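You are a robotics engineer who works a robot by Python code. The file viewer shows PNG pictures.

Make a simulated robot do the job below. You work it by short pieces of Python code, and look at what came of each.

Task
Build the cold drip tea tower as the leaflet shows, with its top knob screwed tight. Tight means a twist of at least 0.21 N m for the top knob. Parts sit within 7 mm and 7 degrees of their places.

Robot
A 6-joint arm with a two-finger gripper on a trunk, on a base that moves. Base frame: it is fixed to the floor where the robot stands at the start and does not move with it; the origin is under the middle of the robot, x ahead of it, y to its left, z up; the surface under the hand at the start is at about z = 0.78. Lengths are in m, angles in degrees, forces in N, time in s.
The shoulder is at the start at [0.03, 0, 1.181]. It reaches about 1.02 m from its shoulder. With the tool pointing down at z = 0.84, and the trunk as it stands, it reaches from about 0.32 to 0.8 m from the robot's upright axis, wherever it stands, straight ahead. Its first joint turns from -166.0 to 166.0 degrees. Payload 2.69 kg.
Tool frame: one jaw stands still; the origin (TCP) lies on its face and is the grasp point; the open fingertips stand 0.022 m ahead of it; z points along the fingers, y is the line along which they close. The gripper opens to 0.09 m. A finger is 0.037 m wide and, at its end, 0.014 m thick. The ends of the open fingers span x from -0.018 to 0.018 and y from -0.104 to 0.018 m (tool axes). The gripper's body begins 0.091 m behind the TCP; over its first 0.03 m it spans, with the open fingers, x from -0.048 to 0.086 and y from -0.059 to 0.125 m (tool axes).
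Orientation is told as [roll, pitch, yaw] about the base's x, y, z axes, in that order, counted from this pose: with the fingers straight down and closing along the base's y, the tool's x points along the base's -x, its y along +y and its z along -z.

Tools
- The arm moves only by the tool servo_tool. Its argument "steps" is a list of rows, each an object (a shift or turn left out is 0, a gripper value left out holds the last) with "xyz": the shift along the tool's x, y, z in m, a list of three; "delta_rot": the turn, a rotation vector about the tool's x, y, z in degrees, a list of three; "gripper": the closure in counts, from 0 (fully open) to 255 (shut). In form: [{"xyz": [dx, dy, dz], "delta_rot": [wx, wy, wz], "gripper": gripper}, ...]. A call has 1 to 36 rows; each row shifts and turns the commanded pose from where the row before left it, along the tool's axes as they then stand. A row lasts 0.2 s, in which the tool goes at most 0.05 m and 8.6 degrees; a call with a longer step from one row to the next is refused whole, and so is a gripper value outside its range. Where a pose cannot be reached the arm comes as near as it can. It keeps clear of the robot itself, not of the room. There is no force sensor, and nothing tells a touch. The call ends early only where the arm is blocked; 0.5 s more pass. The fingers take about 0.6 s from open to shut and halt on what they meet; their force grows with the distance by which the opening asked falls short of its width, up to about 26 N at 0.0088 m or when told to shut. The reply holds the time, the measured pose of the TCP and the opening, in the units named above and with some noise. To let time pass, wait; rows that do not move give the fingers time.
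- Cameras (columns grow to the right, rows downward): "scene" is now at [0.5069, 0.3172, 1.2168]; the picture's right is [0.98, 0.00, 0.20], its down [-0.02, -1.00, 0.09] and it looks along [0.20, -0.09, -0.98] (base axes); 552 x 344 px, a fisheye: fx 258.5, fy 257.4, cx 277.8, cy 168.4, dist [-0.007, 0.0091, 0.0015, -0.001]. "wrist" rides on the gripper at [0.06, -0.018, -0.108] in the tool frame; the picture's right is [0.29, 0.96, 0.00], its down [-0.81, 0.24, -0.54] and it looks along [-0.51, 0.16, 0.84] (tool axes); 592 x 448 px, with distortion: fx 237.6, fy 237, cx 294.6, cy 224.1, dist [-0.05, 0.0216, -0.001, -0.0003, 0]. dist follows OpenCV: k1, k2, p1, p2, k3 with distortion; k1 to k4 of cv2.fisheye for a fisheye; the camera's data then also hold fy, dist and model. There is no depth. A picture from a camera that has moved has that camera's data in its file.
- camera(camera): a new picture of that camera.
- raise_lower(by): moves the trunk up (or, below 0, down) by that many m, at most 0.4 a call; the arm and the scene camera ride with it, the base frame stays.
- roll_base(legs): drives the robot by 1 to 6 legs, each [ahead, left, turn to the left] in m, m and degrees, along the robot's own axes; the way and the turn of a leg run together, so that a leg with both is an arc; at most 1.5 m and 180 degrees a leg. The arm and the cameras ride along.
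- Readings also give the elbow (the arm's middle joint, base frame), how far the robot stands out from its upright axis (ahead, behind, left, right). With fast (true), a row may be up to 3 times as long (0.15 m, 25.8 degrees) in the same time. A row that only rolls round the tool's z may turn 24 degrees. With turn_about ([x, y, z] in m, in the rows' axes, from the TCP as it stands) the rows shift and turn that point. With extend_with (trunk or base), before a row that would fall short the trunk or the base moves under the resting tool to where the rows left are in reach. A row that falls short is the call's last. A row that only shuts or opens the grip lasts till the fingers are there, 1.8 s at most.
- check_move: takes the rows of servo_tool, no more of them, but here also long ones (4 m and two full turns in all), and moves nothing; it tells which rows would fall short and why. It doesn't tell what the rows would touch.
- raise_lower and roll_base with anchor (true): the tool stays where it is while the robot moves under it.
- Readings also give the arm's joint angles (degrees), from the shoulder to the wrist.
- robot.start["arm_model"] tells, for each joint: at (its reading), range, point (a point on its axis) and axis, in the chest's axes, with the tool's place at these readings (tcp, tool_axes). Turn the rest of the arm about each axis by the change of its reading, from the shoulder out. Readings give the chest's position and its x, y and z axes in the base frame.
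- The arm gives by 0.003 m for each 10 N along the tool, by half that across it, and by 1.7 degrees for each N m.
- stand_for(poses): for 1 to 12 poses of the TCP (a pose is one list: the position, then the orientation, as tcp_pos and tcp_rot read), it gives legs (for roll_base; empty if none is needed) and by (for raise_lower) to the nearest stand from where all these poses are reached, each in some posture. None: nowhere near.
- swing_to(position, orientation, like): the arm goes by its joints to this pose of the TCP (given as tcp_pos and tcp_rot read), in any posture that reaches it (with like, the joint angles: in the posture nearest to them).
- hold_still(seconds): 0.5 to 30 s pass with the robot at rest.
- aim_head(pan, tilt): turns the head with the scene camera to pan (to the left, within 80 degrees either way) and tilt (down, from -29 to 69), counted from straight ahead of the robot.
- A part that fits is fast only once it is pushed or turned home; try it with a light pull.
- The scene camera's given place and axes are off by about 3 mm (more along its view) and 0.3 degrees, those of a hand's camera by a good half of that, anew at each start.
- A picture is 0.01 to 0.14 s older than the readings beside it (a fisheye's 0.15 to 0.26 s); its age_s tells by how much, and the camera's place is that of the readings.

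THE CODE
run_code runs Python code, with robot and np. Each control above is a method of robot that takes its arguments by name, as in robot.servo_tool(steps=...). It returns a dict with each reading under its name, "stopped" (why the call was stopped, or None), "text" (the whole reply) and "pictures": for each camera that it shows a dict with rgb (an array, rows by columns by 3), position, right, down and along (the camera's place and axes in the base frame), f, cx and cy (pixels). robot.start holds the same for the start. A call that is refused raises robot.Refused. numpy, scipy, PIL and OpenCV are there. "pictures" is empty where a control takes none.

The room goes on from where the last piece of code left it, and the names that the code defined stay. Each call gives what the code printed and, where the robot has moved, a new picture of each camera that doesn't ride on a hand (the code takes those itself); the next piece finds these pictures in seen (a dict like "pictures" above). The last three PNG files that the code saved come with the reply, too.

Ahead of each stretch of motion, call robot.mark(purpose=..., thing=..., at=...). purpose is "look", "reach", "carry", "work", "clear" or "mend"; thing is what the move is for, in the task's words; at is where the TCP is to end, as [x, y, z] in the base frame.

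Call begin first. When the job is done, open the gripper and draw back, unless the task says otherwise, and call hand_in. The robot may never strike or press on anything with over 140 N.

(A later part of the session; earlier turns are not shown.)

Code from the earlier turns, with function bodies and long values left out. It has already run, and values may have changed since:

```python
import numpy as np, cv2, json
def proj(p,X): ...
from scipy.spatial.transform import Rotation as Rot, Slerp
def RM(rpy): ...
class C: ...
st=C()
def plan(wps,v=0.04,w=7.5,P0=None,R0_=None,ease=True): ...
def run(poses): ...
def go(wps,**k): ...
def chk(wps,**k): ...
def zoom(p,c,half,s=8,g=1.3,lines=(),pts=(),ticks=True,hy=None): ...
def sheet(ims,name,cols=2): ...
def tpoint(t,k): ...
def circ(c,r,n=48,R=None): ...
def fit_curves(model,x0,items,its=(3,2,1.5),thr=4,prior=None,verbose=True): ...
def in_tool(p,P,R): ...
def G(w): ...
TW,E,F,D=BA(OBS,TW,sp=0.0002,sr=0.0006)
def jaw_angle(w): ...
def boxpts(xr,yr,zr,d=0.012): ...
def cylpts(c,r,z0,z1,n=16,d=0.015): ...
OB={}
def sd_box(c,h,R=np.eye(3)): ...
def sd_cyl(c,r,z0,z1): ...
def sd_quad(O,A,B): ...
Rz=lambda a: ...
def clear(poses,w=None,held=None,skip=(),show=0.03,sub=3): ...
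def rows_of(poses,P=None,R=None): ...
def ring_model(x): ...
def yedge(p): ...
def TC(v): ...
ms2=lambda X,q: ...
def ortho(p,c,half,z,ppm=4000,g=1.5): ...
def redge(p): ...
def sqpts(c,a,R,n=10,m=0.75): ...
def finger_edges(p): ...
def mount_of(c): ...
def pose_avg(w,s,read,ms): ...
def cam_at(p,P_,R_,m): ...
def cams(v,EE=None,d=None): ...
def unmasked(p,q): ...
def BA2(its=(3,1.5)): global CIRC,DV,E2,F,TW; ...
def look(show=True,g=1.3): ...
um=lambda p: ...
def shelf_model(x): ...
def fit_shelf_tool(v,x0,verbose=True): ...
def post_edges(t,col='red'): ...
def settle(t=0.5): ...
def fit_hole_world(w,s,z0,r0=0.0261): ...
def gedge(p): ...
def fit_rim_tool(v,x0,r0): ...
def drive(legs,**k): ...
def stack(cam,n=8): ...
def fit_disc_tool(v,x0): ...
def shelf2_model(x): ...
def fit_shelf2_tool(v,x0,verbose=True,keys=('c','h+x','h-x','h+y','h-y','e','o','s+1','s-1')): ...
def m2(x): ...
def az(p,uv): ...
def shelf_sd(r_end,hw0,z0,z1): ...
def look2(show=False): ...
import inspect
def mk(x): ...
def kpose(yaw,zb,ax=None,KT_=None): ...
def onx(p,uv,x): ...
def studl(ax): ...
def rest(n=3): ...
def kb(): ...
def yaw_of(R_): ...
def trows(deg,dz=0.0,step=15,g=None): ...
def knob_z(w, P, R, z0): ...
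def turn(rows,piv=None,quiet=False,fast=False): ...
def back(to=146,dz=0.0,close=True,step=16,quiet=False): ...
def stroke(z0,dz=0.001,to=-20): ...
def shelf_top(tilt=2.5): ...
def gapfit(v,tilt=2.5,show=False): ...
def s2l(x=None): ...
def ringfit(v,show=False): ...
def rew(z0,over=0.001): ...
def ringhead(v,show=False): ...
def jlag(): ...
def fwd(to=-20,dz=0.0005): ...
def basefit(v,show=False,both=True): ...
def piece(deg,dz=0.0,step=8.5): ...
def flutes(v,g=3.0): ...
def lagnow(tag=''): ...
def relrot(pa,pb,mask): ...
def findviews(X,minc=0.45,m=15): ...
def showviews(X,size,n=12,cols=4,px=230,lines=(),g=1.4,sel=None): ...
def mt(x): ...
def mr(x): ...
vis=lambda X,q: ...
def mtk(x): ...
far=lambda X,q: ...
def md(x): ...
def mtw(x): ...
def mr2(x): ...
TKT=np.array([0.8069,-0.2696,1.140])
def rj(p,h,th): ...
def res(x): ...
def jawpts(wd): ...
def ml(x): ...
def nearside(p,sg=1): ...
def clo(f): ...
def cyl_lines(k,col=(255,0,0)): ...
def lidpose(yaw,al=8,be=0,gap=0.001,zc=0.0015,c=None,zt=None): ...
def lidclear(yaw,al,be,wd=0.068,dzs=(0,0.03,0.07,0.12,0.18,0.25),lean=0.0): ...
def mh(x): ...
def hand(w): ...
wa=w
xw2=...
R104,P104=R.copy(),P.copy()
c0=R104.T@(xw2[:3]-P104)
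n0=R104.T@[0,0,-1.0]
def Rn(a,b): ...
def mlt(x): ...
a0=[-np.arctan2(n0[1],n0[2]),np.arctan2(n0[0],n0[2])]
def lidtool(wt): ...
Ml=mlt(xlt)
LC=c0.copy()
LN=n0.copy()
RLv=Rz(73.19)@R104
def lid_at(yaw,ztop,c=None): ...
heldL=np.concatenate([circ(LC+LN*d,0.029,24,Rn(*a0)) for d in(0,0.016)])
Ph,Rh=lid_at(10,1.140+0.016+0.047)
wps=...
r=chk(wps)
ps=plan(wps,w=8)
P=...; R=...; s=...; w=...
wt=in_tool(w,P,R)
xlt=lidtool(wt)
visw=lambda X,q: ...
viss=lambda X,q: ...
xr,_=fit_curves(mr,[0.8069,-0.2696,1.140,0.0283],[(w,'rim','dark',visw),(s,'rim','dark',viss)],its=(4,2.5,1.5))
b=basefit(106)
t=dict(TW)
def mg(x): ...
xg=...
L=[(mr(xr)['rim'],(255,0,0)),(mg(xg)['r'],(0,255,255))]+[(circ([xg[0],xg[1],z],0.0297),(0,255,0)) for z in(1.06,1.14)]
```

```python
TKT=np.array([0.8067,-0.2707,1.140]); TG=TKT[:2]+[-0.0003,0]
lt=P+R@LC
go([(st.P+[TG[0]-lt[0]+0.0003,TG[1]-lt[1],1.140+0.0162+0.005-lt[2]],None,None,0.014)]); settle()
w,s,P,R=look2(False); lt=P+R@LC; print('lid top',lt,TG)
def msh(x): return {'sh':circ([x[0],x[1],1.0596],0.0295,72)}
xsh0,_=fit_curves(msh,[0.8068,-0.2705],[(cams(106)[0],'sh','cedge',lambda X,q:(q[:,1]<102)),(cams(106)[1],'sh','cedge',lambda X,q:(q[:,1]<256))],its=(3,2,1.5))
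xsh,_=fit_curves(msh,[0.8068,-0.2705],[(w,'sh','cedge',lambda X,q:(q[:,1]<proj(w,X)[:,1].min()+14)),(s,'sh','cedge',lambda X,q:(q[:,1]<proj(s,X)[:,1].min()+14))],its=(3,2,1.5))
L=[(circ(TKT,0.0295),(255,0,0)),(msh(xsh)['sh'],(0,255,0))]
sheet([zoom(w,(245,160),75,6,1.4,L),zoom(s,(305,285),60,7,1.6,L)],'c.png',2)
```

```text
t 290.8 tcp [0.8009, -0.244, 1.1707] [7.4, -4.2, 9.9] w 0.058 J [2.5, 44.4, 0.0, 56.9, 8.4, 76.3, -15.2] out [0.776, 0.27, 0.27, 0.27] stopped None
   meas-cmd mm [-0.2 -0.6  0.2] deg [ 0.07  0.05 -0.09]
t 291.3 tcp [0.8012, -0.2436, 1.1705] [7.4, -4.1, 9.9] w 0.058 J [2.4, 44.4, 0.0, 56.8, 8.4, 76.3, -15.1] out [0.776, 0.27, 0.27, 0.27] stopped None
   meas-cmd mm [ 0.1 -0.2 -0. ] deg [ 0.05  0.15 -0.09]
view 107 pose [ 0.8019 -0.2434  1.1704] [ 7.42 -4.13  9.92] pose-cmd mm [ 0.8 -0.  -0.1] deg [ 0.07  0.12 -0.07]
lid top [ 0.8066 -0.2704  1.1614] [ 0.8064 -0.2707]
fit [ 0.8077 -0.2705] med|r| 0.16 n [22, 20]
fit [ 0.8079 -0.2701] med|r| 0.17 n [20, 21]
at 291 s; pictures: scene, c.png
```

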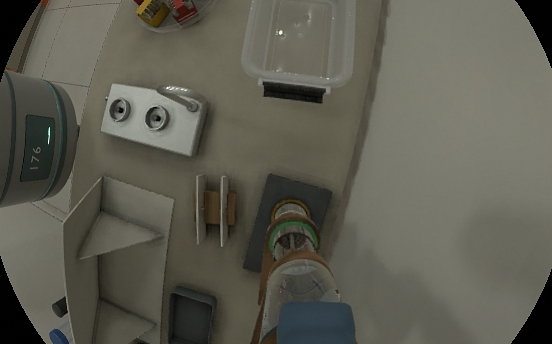

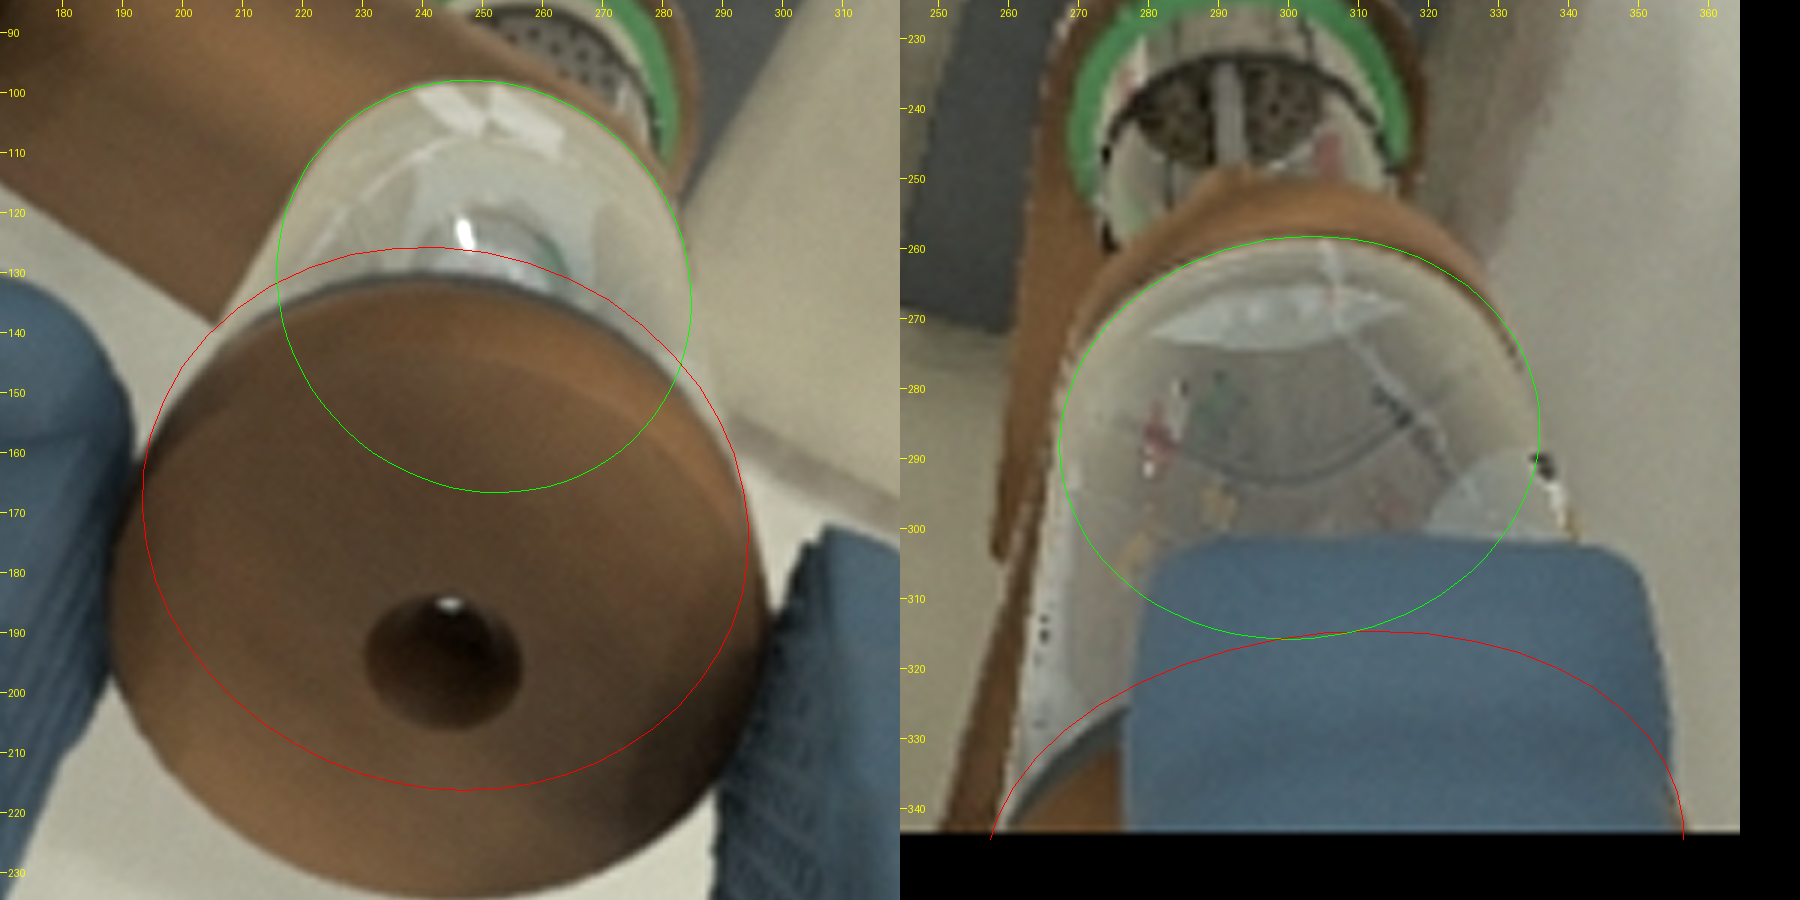

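```python
def lt_(): return st.mP+st.mR@LC
go([(st.P+[0.0002,0,-0.005],None,None,0.0025)]); print('lid',lt_())
for dz in(0.003,0.0025,0.0025,0.0025):
    if st.mP[2]-st.P[2]>0.0018: break
    go([(st.P+[0,0,-dz],None,None,0.003)]); print('lid',lt_())
settle(); w,s,P,R=look2(False); wt=in_tool(w,P,R); xlt=lidtool(wt); print('lid top',P+R@xlt[:3],P+R@LC)
L=[(circ(TKT+[0,0,0.002],0.0286),(255,0,0))]
sheet([zoom(w,(245,160),75,6,1.6),zoom(s,(305,295),60,7,1.8,hy=49),zoom(w,(245,160),75,6,1.6,L),zoom(s,(305,295),60,7,1.8,L,hy=49)],'c.png',2)
```

```text
t 292.4 tcp [0.802, -0.2439, 1.1649] [7.4, -4.2, 9.9] w 0.058 J [2.5, 44.6, 0.0, 57.4, 8.4, 75.6, -15.3] out [0.777, 0.27, 0.27, 0.27] stopped None
   meas-cmd mm [ 0.7 -0.5 -0.6] deg [ 0.07  0.05 -0.09]
lid [ 0.8067 -0.2709  1.156 ]
t 292.7 tcp [0.8016, -0.2448, 1.1643] [7.3, -4.3, 9.9] w 0.0574 J [2.4, 44.7, 0.0, 57.4, 8.3, 75.4, -15.2] out [0.777, 0.27, 0.27, 0.27] stopped None
   meas-cmd mm [ 0.3 -1.4  1.8] deg [-0.01 -0.07 -0.1 ]
lid [ 0.8063 -0.2718  1.1554]
t 293.1 tcp [0.8016, -0.2446, 1.1642] [7.2, -4.3, 9.9] w 0.0574 J [2.4, 44.8, 0.0, 57.3, 8.2, 75.4, -15.2] out [0.777, 0.27, 0.27, 0.27] stopped None
   meas-cmd mm [ 0.3 -1.2  4.2] deg [-0.11 -0.08 -0.1 ]
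lid [ 0.8063 -0.2716  1.1554]
t 293.6 tcp [0.8017, -0.2446, 1.1642] [7.2, -4.3, 9.8] w 0.0582 J [2.4, 44.8, 0.0, 57.2, 8.2, 75.4, -15.1] out [0.777, 0.27, 0.27, 0.27] stopped None
   meas-cmd mm [ 0.4 -1.2  4.2] deg [-0.11 -0.08 -0.2 ]
view 108 pose [ 0.8021 -0.2442  1.1636] [ 7.19 -4.26  9.81] pose-cmd mm [ 0.8 -0.8  3.6] deg [-0.13 -0.04 -0.2 ]
fit [ 0.0008 -0.0283  0.0049  0.1267  0.1083  0.0131] med|r| 0.12 n [26, 10, 31, 26]
tilt [7.2573 6.203 ] expected [7.3239 4.2712]
lid top [ 0.8067 -0.2713  1.1551] [ 0.8068 -0.2712  1.1548]
at 294 s; pictures: scene, c.png
```

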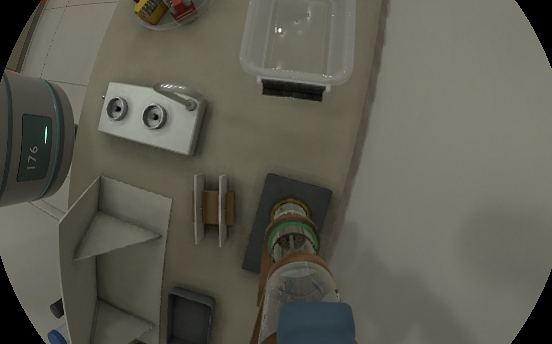

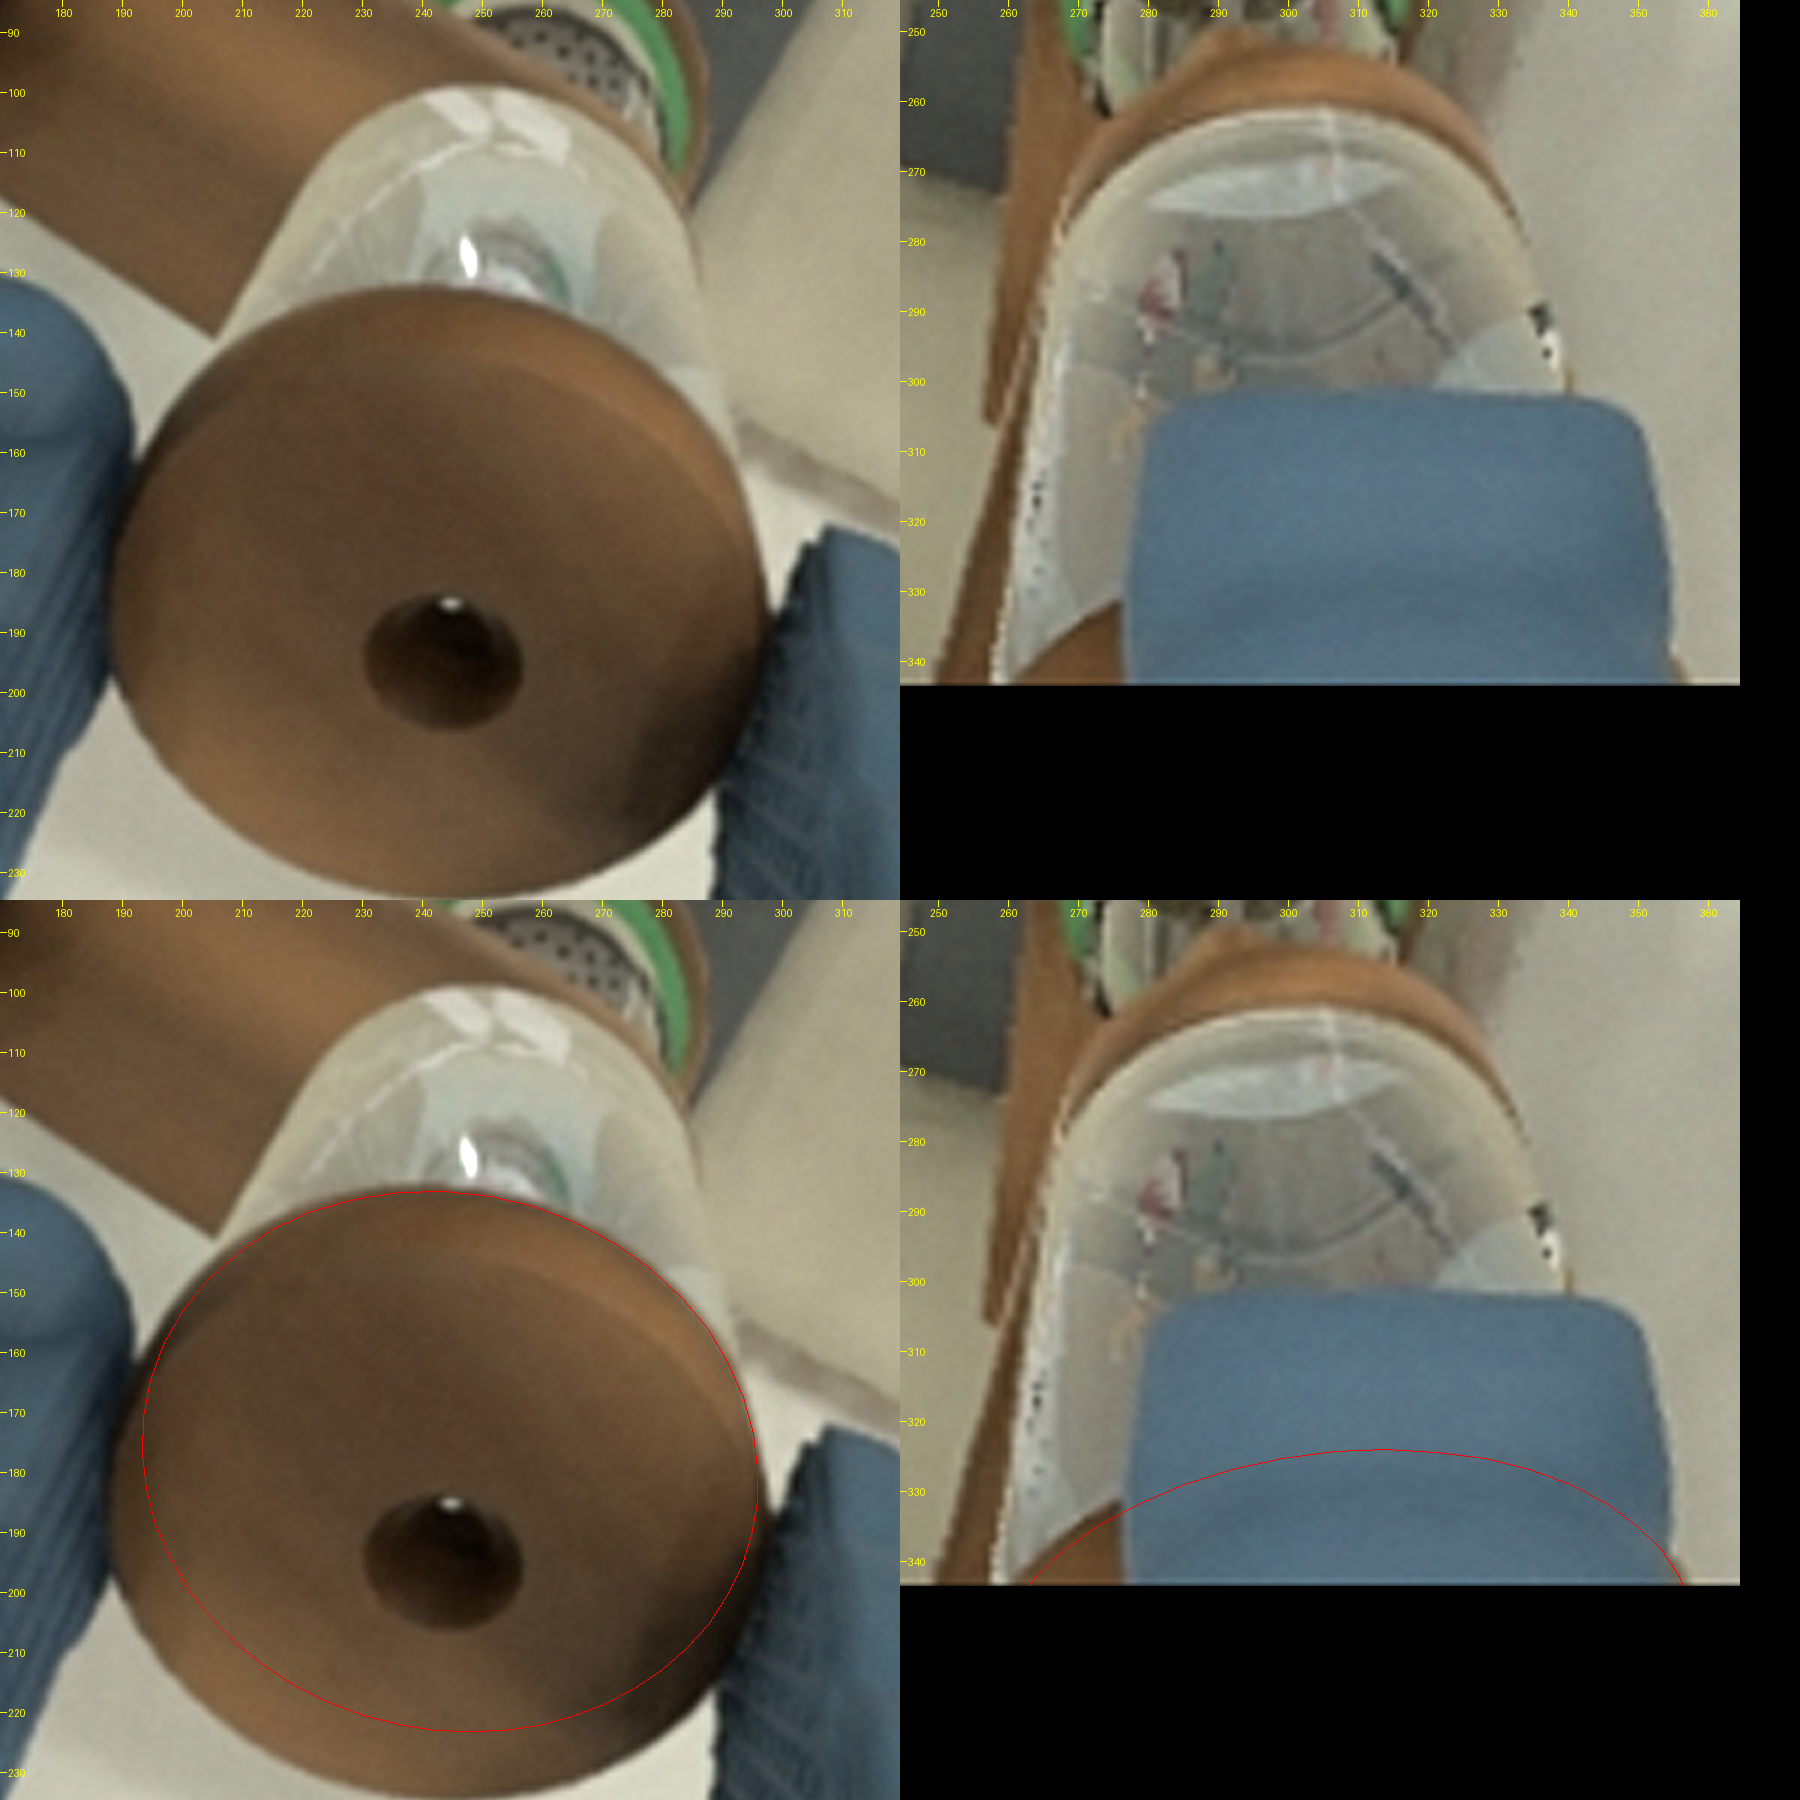

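```python
robot.mark(purpose='clear',thing='lid',at=[0.79,-0.235,1.22])
go([(st.P+[0,0.0003,0.0035],None,None,0.004),(None,None,G(0.070))])
yd=RM([0,0,10])[:,1]
go([(st.P+yd*0.003+[0,0,0.004],None,None,0.005),(st.P+yd*0.005+[-0.004,0,0.052],None,None,0.025)]); settle()
w,s,P,R=look2(False)
def mlw(x):
    Rr=Rn(x[3],x[4]); return {'top':circ(x[:3],0.0281,72,Rr),'h':circ(x[:3],0.0068,32,Rr),'bot':circ(x[:3]-Rr[:,2]*0.0135,0.0288,72,Rr)}
xf,_=fit_curves(mlw,[0.8067,-0.271,1.155,0,0],[(w,'top','cedge',nearside(w,-1)),(w,'top','edge',nearside(w,1)),(w,'h','edge'),(w,'bot','cedge',nearside(w,1)),(s,'bot','cedge',viss),(s,'top','edge',viss)],its=(4,2.5,1.5),thr=2.5)
print('tilt',np.degrees(xf[3:]))
Ml=mlw(xf); L=[(Ml[k],(255,0,0)) for k in Ml]
sheet([zoom(w,(245,135),60,7,1.6),zoom(s,(300,285),60,7,1.8,hy=58),zoom(w,(245,135),60,7,1.6,L),zoom(s,(300,285),60,7,1.8,L,hy=58)],'c.png',2)
```

```text
t 294.5 tcp [0.8031, -0.2431, 1.1643] [7.2, -4.1, 9.7] w 0.0699 J [2.3, 44.8, 0.0, 57.1, 8.2, 75.6, -15.0] out [0.777, 0.27, 0.27, 0.27] stopped None
   meas-cmd mm [1.8 0.  0.8] deg [-0.15  0.11 -0.3 ]
t 295.5 tcp [0.7959, -0.2395, 1.216] [7.2, -4.1, 9.7] w 0.0699 J [2.0, 42.9, 0.0, 52.7, 8.0, 81.8, -13.8] out [0.771, 0.27, 0.27, 0.27] stopped None
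   meas-cmd mm [-0.5 -1.3  0.5] deg [-0.15  0.11 -0.3 ]
t 296.0 tcp [0.7958, -0.2396, 1.2157] [7.2, -4.1, 9.7] w 0.0699 J [2.1, 42.9, 0.0, 52.7, 8.0, 81.8, -13.9] out [0.771, 0.27, 0.27, 0.27] stopped None
   meas-cmd mm [-0.6 -1.4  0.2] deg [-0.15  0.11 -0.3 ]
view 109 pose [ 0.7962 -0.2398  1.2158] [ 7.23 -4.11  9.79] pose-cmd mm [-0.2 -1.6  0.3] deg [-0.11  0.11 -0.22]
fit [ 0.8072 -0.2706  1.1547 -0.0202 -0.0002] med|r| 0.25 n [30, 12, 29, 30, 27, 12]
tilt [-1.1593 -0.0094]
at 296 s; pictures: scene, c.png
```

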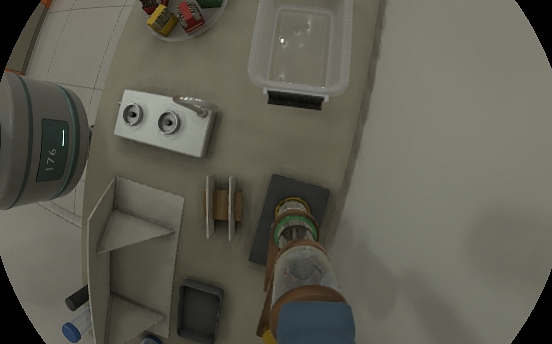

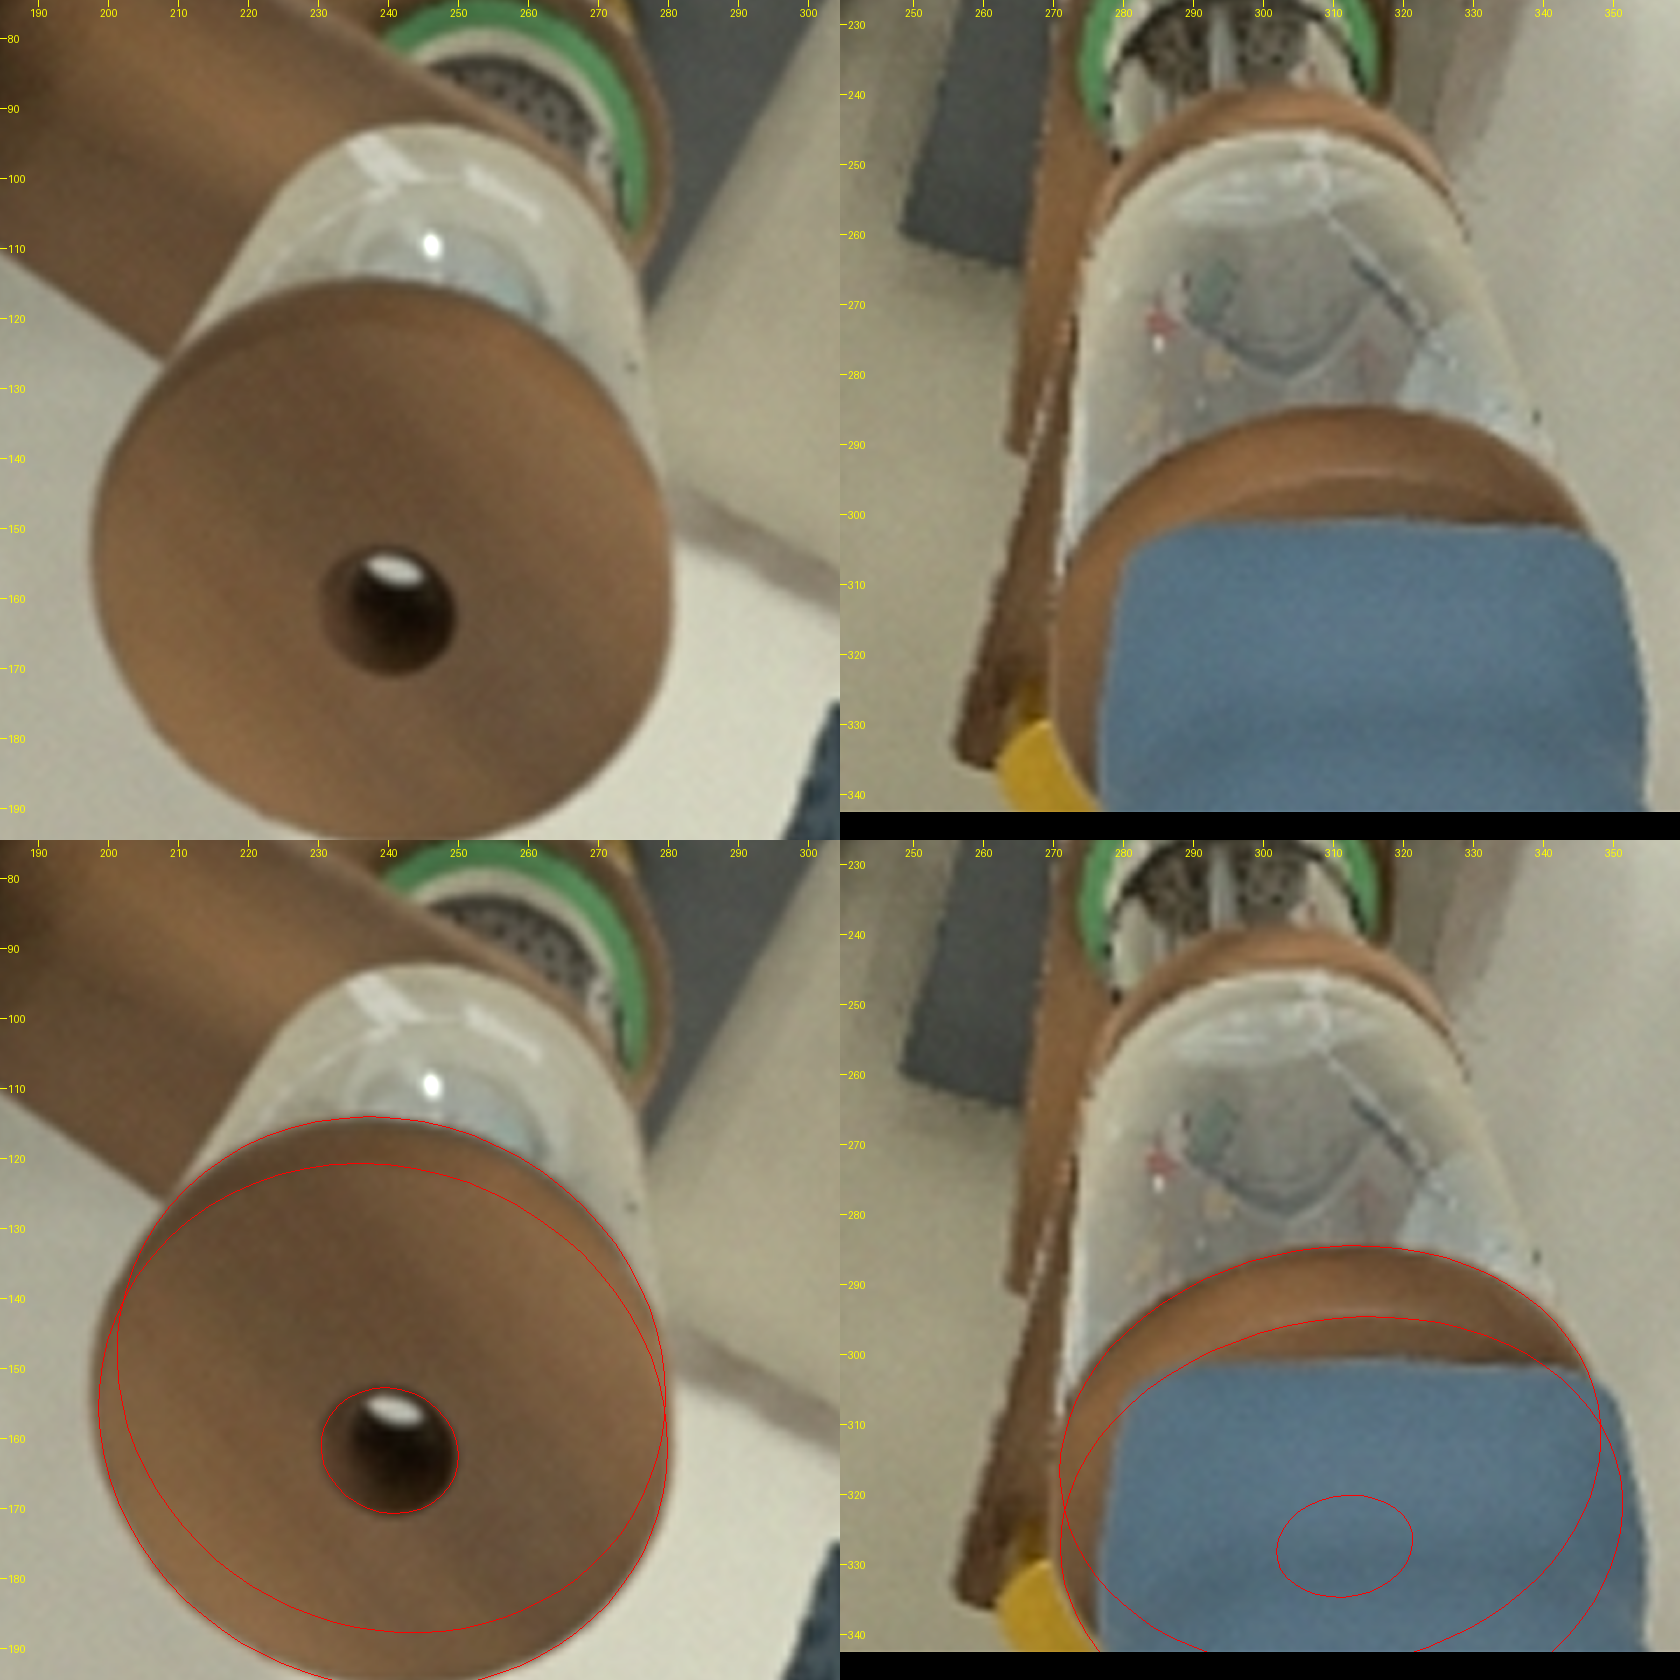

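```python
LH=xf[:3].copy(); OB['tank']=sd_cyl(LH[:2],0.0295,1.03,1.155); del OB['lid']
Nc=np.array([0.4345,0.839,0.87])
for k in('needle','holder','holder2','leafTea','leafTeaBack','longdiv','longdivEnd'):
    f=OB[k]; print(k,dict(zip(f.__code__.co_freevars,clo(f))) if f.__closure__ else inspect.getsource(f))
showviews(Nc,0.11,n=8,px=230,g=1.5)
```

```text
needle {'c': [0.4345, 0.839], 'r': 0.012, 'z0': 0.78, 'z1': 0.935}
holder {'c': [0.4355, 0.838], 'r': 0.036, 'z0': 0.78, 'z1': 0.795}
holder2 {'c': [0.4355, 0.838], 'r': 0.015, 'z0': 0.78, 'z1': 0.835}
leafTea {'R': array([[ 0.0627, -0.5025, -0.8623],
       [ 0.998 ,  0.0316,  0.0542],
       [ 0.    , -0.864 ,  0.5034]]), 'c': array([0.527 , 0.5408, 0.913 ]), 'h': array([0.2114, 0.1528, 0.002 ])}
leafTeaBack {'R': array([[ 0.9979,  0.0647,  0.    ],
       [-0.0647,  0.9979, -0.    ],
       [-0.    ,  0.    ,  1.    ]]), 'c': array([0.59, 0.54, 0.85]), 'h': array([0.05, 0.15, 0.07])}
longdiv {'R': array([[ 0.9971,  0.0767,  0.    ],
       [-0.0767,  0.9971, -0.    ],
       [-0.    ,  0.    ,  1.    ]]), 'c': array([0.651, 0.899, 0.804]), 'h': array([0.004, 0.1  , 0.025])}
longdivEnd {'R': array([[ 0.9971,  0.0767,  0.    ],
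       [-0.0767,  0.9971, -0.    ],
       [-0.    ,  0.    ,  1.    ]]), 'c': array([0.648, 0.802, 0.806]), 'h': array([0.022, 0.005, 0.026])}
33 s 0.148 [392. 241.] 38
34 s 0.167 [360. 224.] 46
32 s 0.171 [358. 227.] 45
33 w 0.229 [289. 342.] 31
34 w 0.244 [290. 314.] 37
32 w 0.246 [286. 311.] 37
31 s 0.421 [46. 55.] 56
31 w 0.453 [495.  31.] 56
at 296 s; pictures: c.png
```

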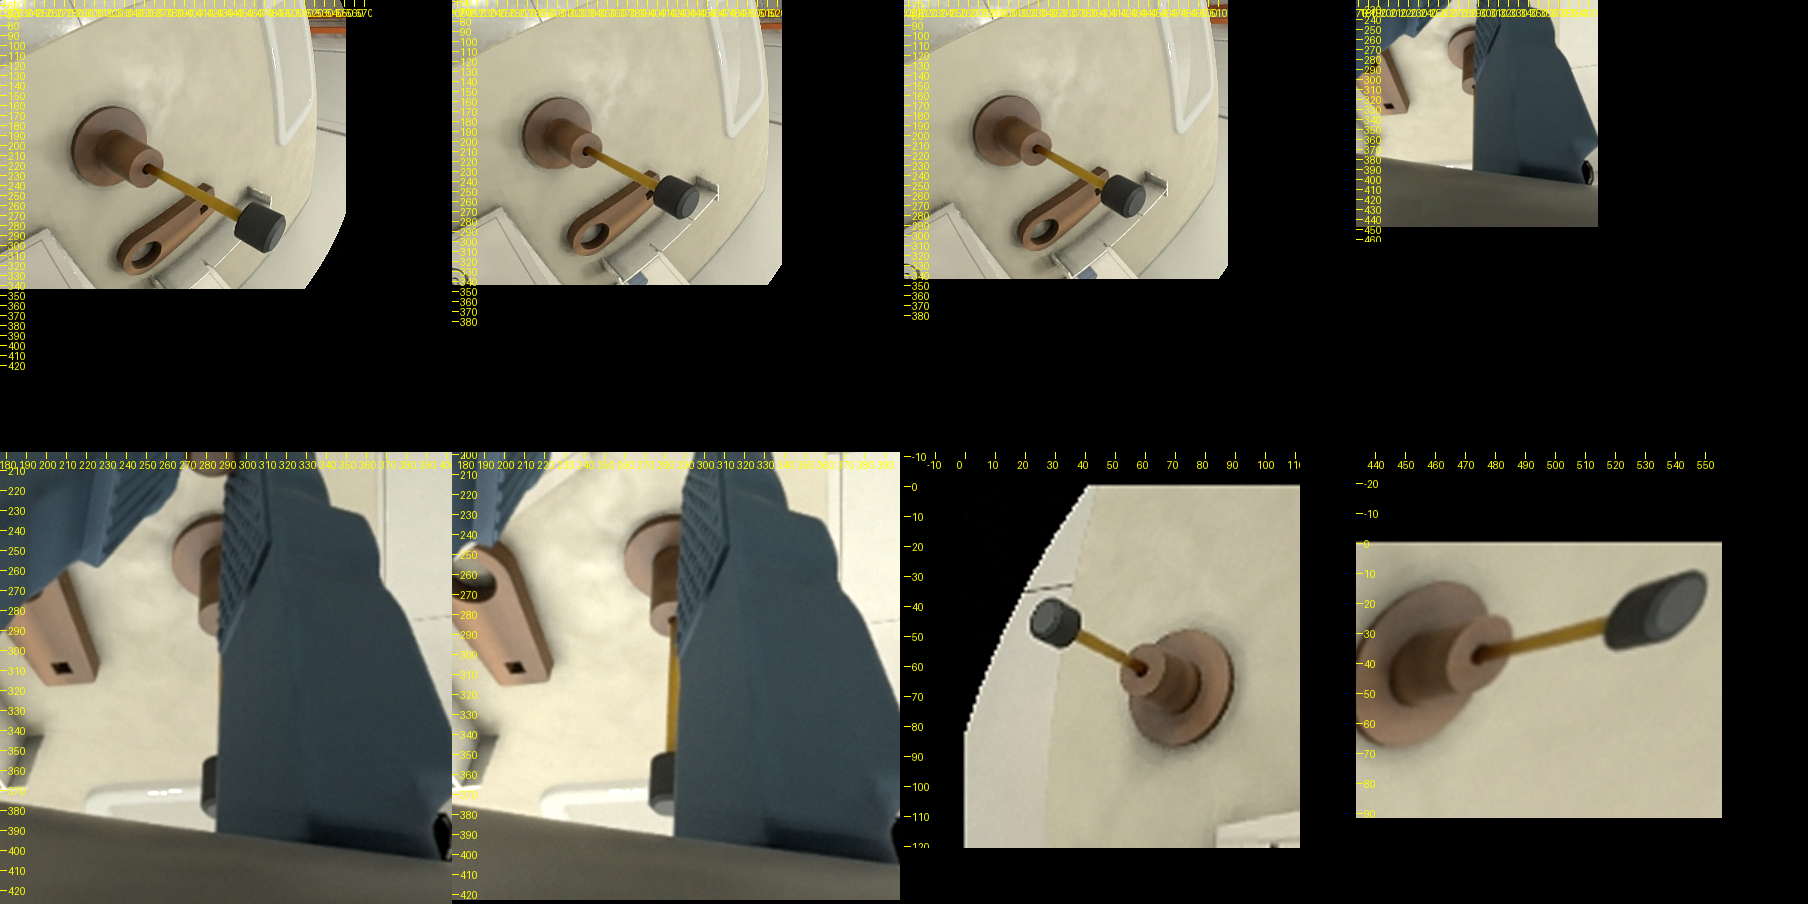

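```python
pv=[cams(32)[1],cams(34)[1],cams(33)[1],cams(31)[1],cams(31)[0]]
def mn(x):
    # knob top centre x0..2, radius x3, height x4, rod at holder top x5,x6, holder z x7, holder r x8
    top=np.array(x[:3]); h=np.array([x[5],x[6],x[7]]); u=(top-h)/np.linalg.norm(top-h)
    return {'kt':circ(top-u*0.001,x[3],40),'kb':circ(top-u*x[4],x[3],40),'rod':np.linspace(h+u*0.012,top-u*(x[4]+0.012),20),'ht':circ(h,x[8],40)}
items=[]
def ns(p,sg): return lambda X,q:sg*((X[:,:2]-X[:,:2].mean(0))@(p['position'][:2]-X[:,:2].mean(0)))/np.linalg.norm(p['position'][:2]-X[:,:2].mean(0))>0.002
for p in pv: items+=[(p,'kt','cedge',ns(p,-1)),(p,'kb','cedge',ns(p,1)),(p,'ht','cedge',ns(p,-1))]
xn,d=fit_curves(mn,[0.4345,0.839,0.931,0.0095,0.016,0.4355,0.838,0.832,0.0135],items,its=(6,4,2.5,1.5),thr=3)
Mn=mn(xn); L=[(Mn[k],(255,0,0)) for k in Mn]
sheet([zoom(pv[0],(375,235),85,5,1.3,L,hy=60),zoom(pv[2],(415,255),85,5,1.3,L,hy=60),zoom(pv[3],(50,58),42,10,1.3,L,hy=30),zoom(pv[4],(505,35),53,8,1.3,L,hy=35)],'c.png',2)
```

```text
fit [0.4345 0.84   0.9302 0.0083 0.019  0.4374 0.8373 0.8321 0.0142] med|r| 0.24 n [16, 17, 17, 9, 12, 18, 16, 16, 18, 6, 14, 18, 17, 14, 11]
at 296 s; pictures: c.png
```

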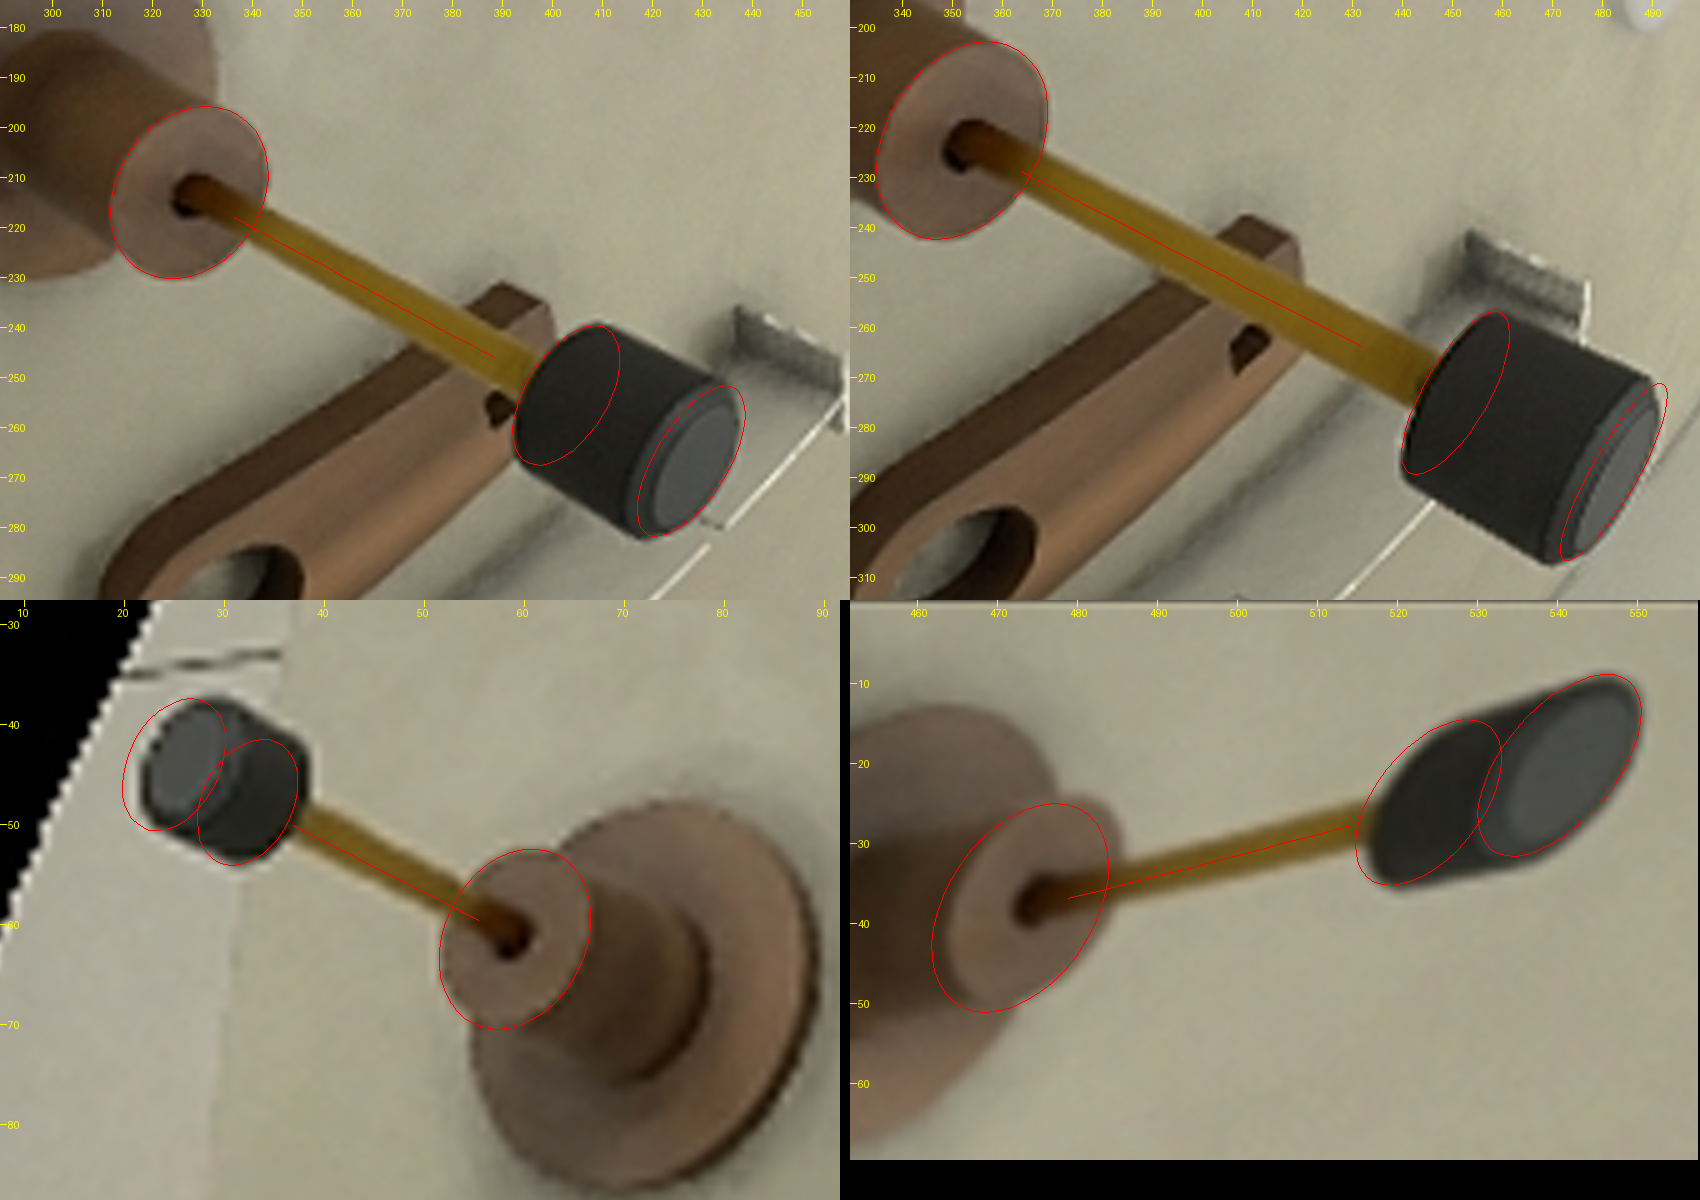

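```python
HA=np.array([0.4374,0.8373]); NT=np.array([0.4345,0.840,0.9302])
OB['needle']=sd_cyl(NT[:2],0.009,0.78,0.931)
Rn_=RM([0,0,47]); Pn=np.r_[NT[:2],0.928]+Rn_[:,1]*0.0115
robot.mark(purpose='reach',thing='needle',at=[float(v) for v in np.r_[HA,0.928]+Rn_[:,1]*0.009])
drive([[0.0,0.44,0]])
wps=[([0.62,0.62,1.16],RM([0,0,35]),G(0.04),0.049),(Pn+[0.02,-0.02,0.14],Rn_,None,0.045),(Pn+[0,0,0.062],Rn_,None,0.03)]
r=chk(wps+[(Pn,Rn_,None)]); ps=plan(wps); clear(ps)
if 'every row' in r['text']:
    run(ps); settle(); w,s,P,R=look2(True)
```

```text
[0.0759, 0.195, -0.7] None
t 298.9 tcp [0.8013, 0.1958, 1.2158] [7.2, -4.1, 10.0] w 0.0699 J [2.0, 42.9, 0.0, 52.7, 8.0, 81.8, -13.9] out [0.771, 0.27, 0.27, 0.27] stopped None
   meas-cmd mm [0. 0. 0.] deg [0. 0. 0.]
every row is in reach
20 rows; clear mm: []
t 303.4 tcp [0.4293, 0.849, 0.9881] [-0.2, 0.0, 47.0] w 0.04 J [-64.2, 59.6, 0.0, 55.4, -0.4, 64.8, 16.8] out [0.409, 0.27, 0.766, 0.27] stopped None
   meas-cmd mm [ 3.2  1.2 -1.9] deg [-0.14 -0.15  0.  ]
t 303.9 tcp [0.4292, 0.8488, 0.9882] [-0.1, 0.0, 47.0] w 0.04 J [-64.2, 59.5, 0.0, 55.6, -0.3, 64.6, 16.8] out [0.409, 0.27, 0.766, 0.27] stopped None
   meas-cmd mm [ 3.1  1.  -1.8] deg [-0.07 -0.07  0.  ]
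view 110 pose [0.429  0.8486 0.9882] [-0.19 -0.06 47.  ] pose-cmd mm [ 2.9  0.8 -1.8] deg [-0.08 -0.18 -0.  ]
at 304 s; pictures: scene, a.png, b.png
```

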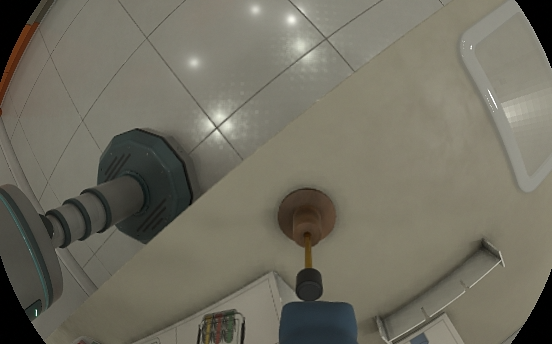

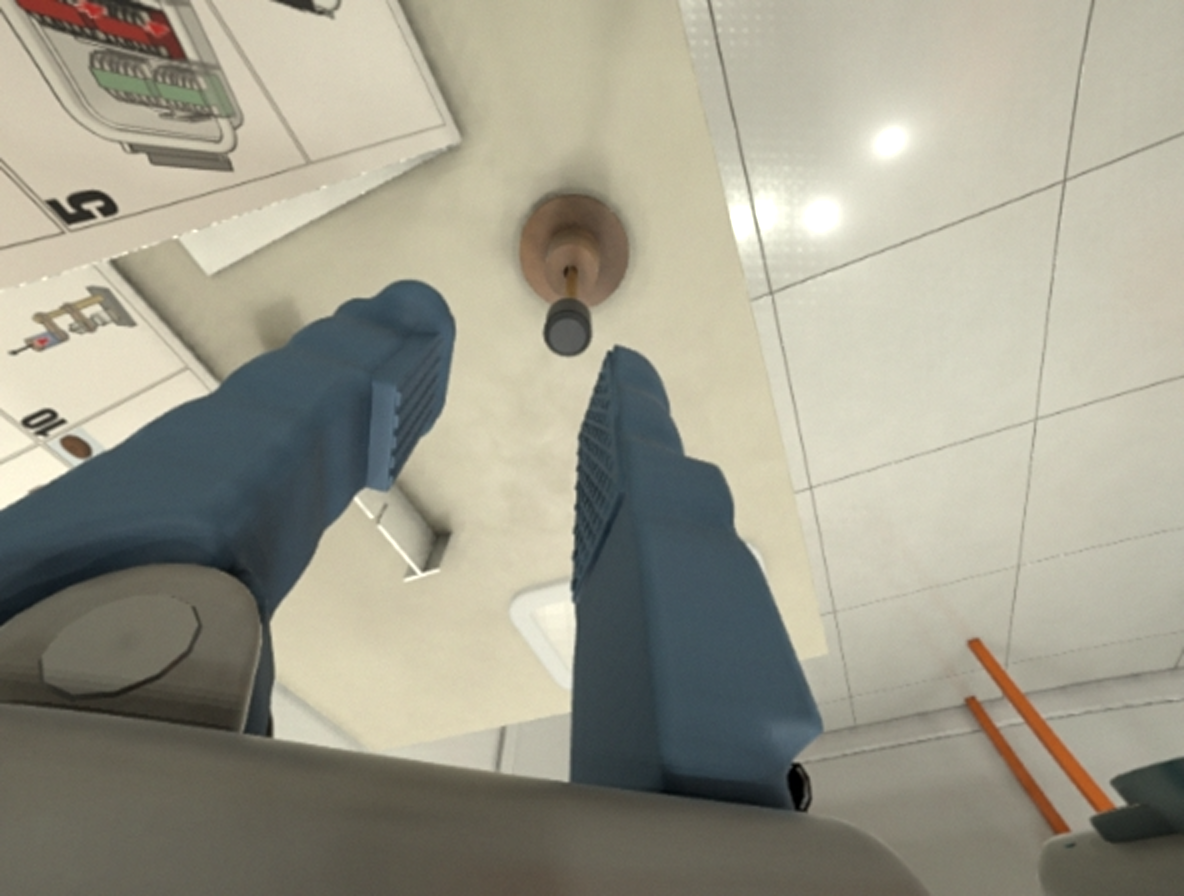

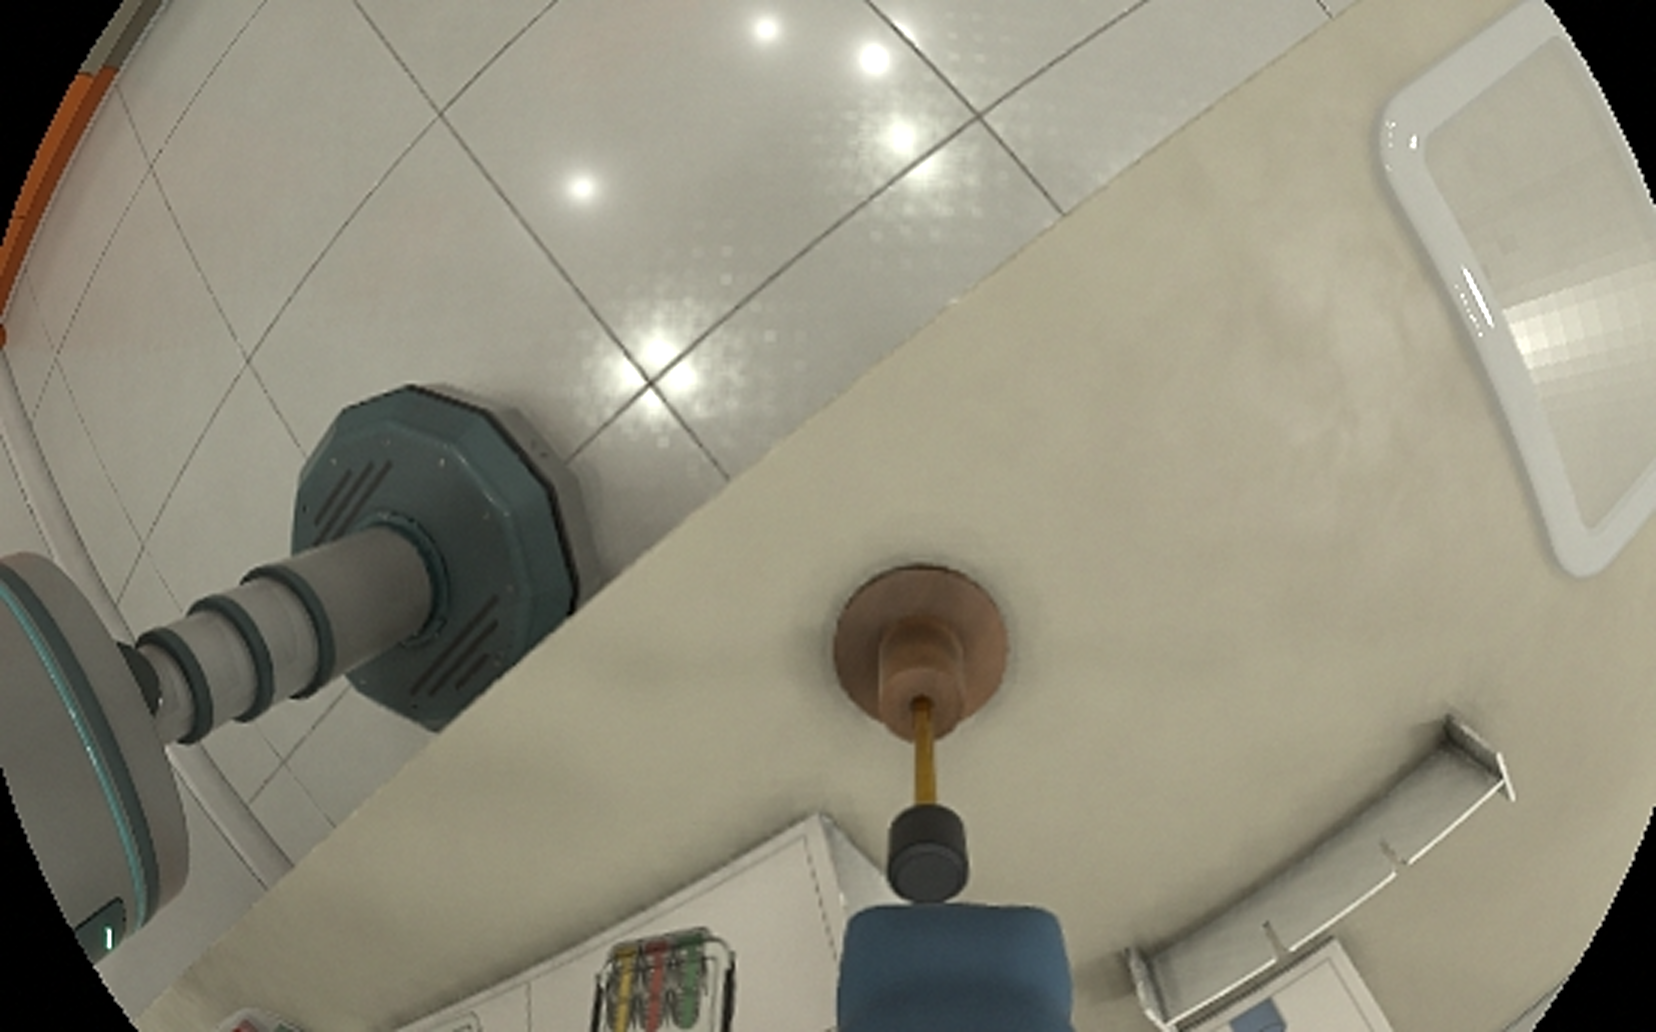

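```python
def mn2(x):
    top=np.array(x[:3]); h=np.array([x[5],x[6],0.8321]); u=(top-h)/np.linalg.norm(top-h)
    return {'kt':circ(top-u*0.002,x[3],40),'kf':circ(top,x[7],40),'kb':circ(top-u*x[4],x[3],40),'hb':circ([x[5],x[6],x[8]],x[9],60)}
items=[]
for p in (w,s): items+=[(p,'kt','cedge',ns(p,-1)),(p,'kb','cedge',ns(p,1)),(p,'kf','edge'),(p,'hb','cedge',lambda X,q:np.ones(len(X),bool))]
xn2,d=fit_curves(mn2,[0.4345,0.840,0.9302,0.0085,0.019,0.4374,0.8373,0.007,0.785,0.031],items,its=(4,2.5,1.5),thr=3)
print('knob in tool',R.T@(xn2[:3]-P),'holder in tool',R.T@(np.r_[xn2[5:7],xn2[2]]-P))
Mn=mn2(xn2); L=[(Mn[k],(255,0,0)) for k in Mn]+[(circ([xn2[5],xn2[6],0.8321],0.0142),(0,255,0))]
sheet([zoom(w,(285,138),45,10,1.3,L),zoom(s,(307,245),60,7,1.3,L)],'c.png',2)
a=zoom(w,(45,165),45,10,1.2,hy=35); a.save('a.png')
```

```text
fit [0.4338 0.8399 0.9275 0.0094 0.0159 0.4347 0.8371 0.0088 0.7836 0.0345] med|r| 0.28 n [18, 17, 28, 51, 18, 17, 32, 57]
knob in tool [ 0.0032 -0.0093  0.0607] holder in tool [ 0.0046 -0.0118  0.0607]
at 304 s; pictures: c.png, a.png
```

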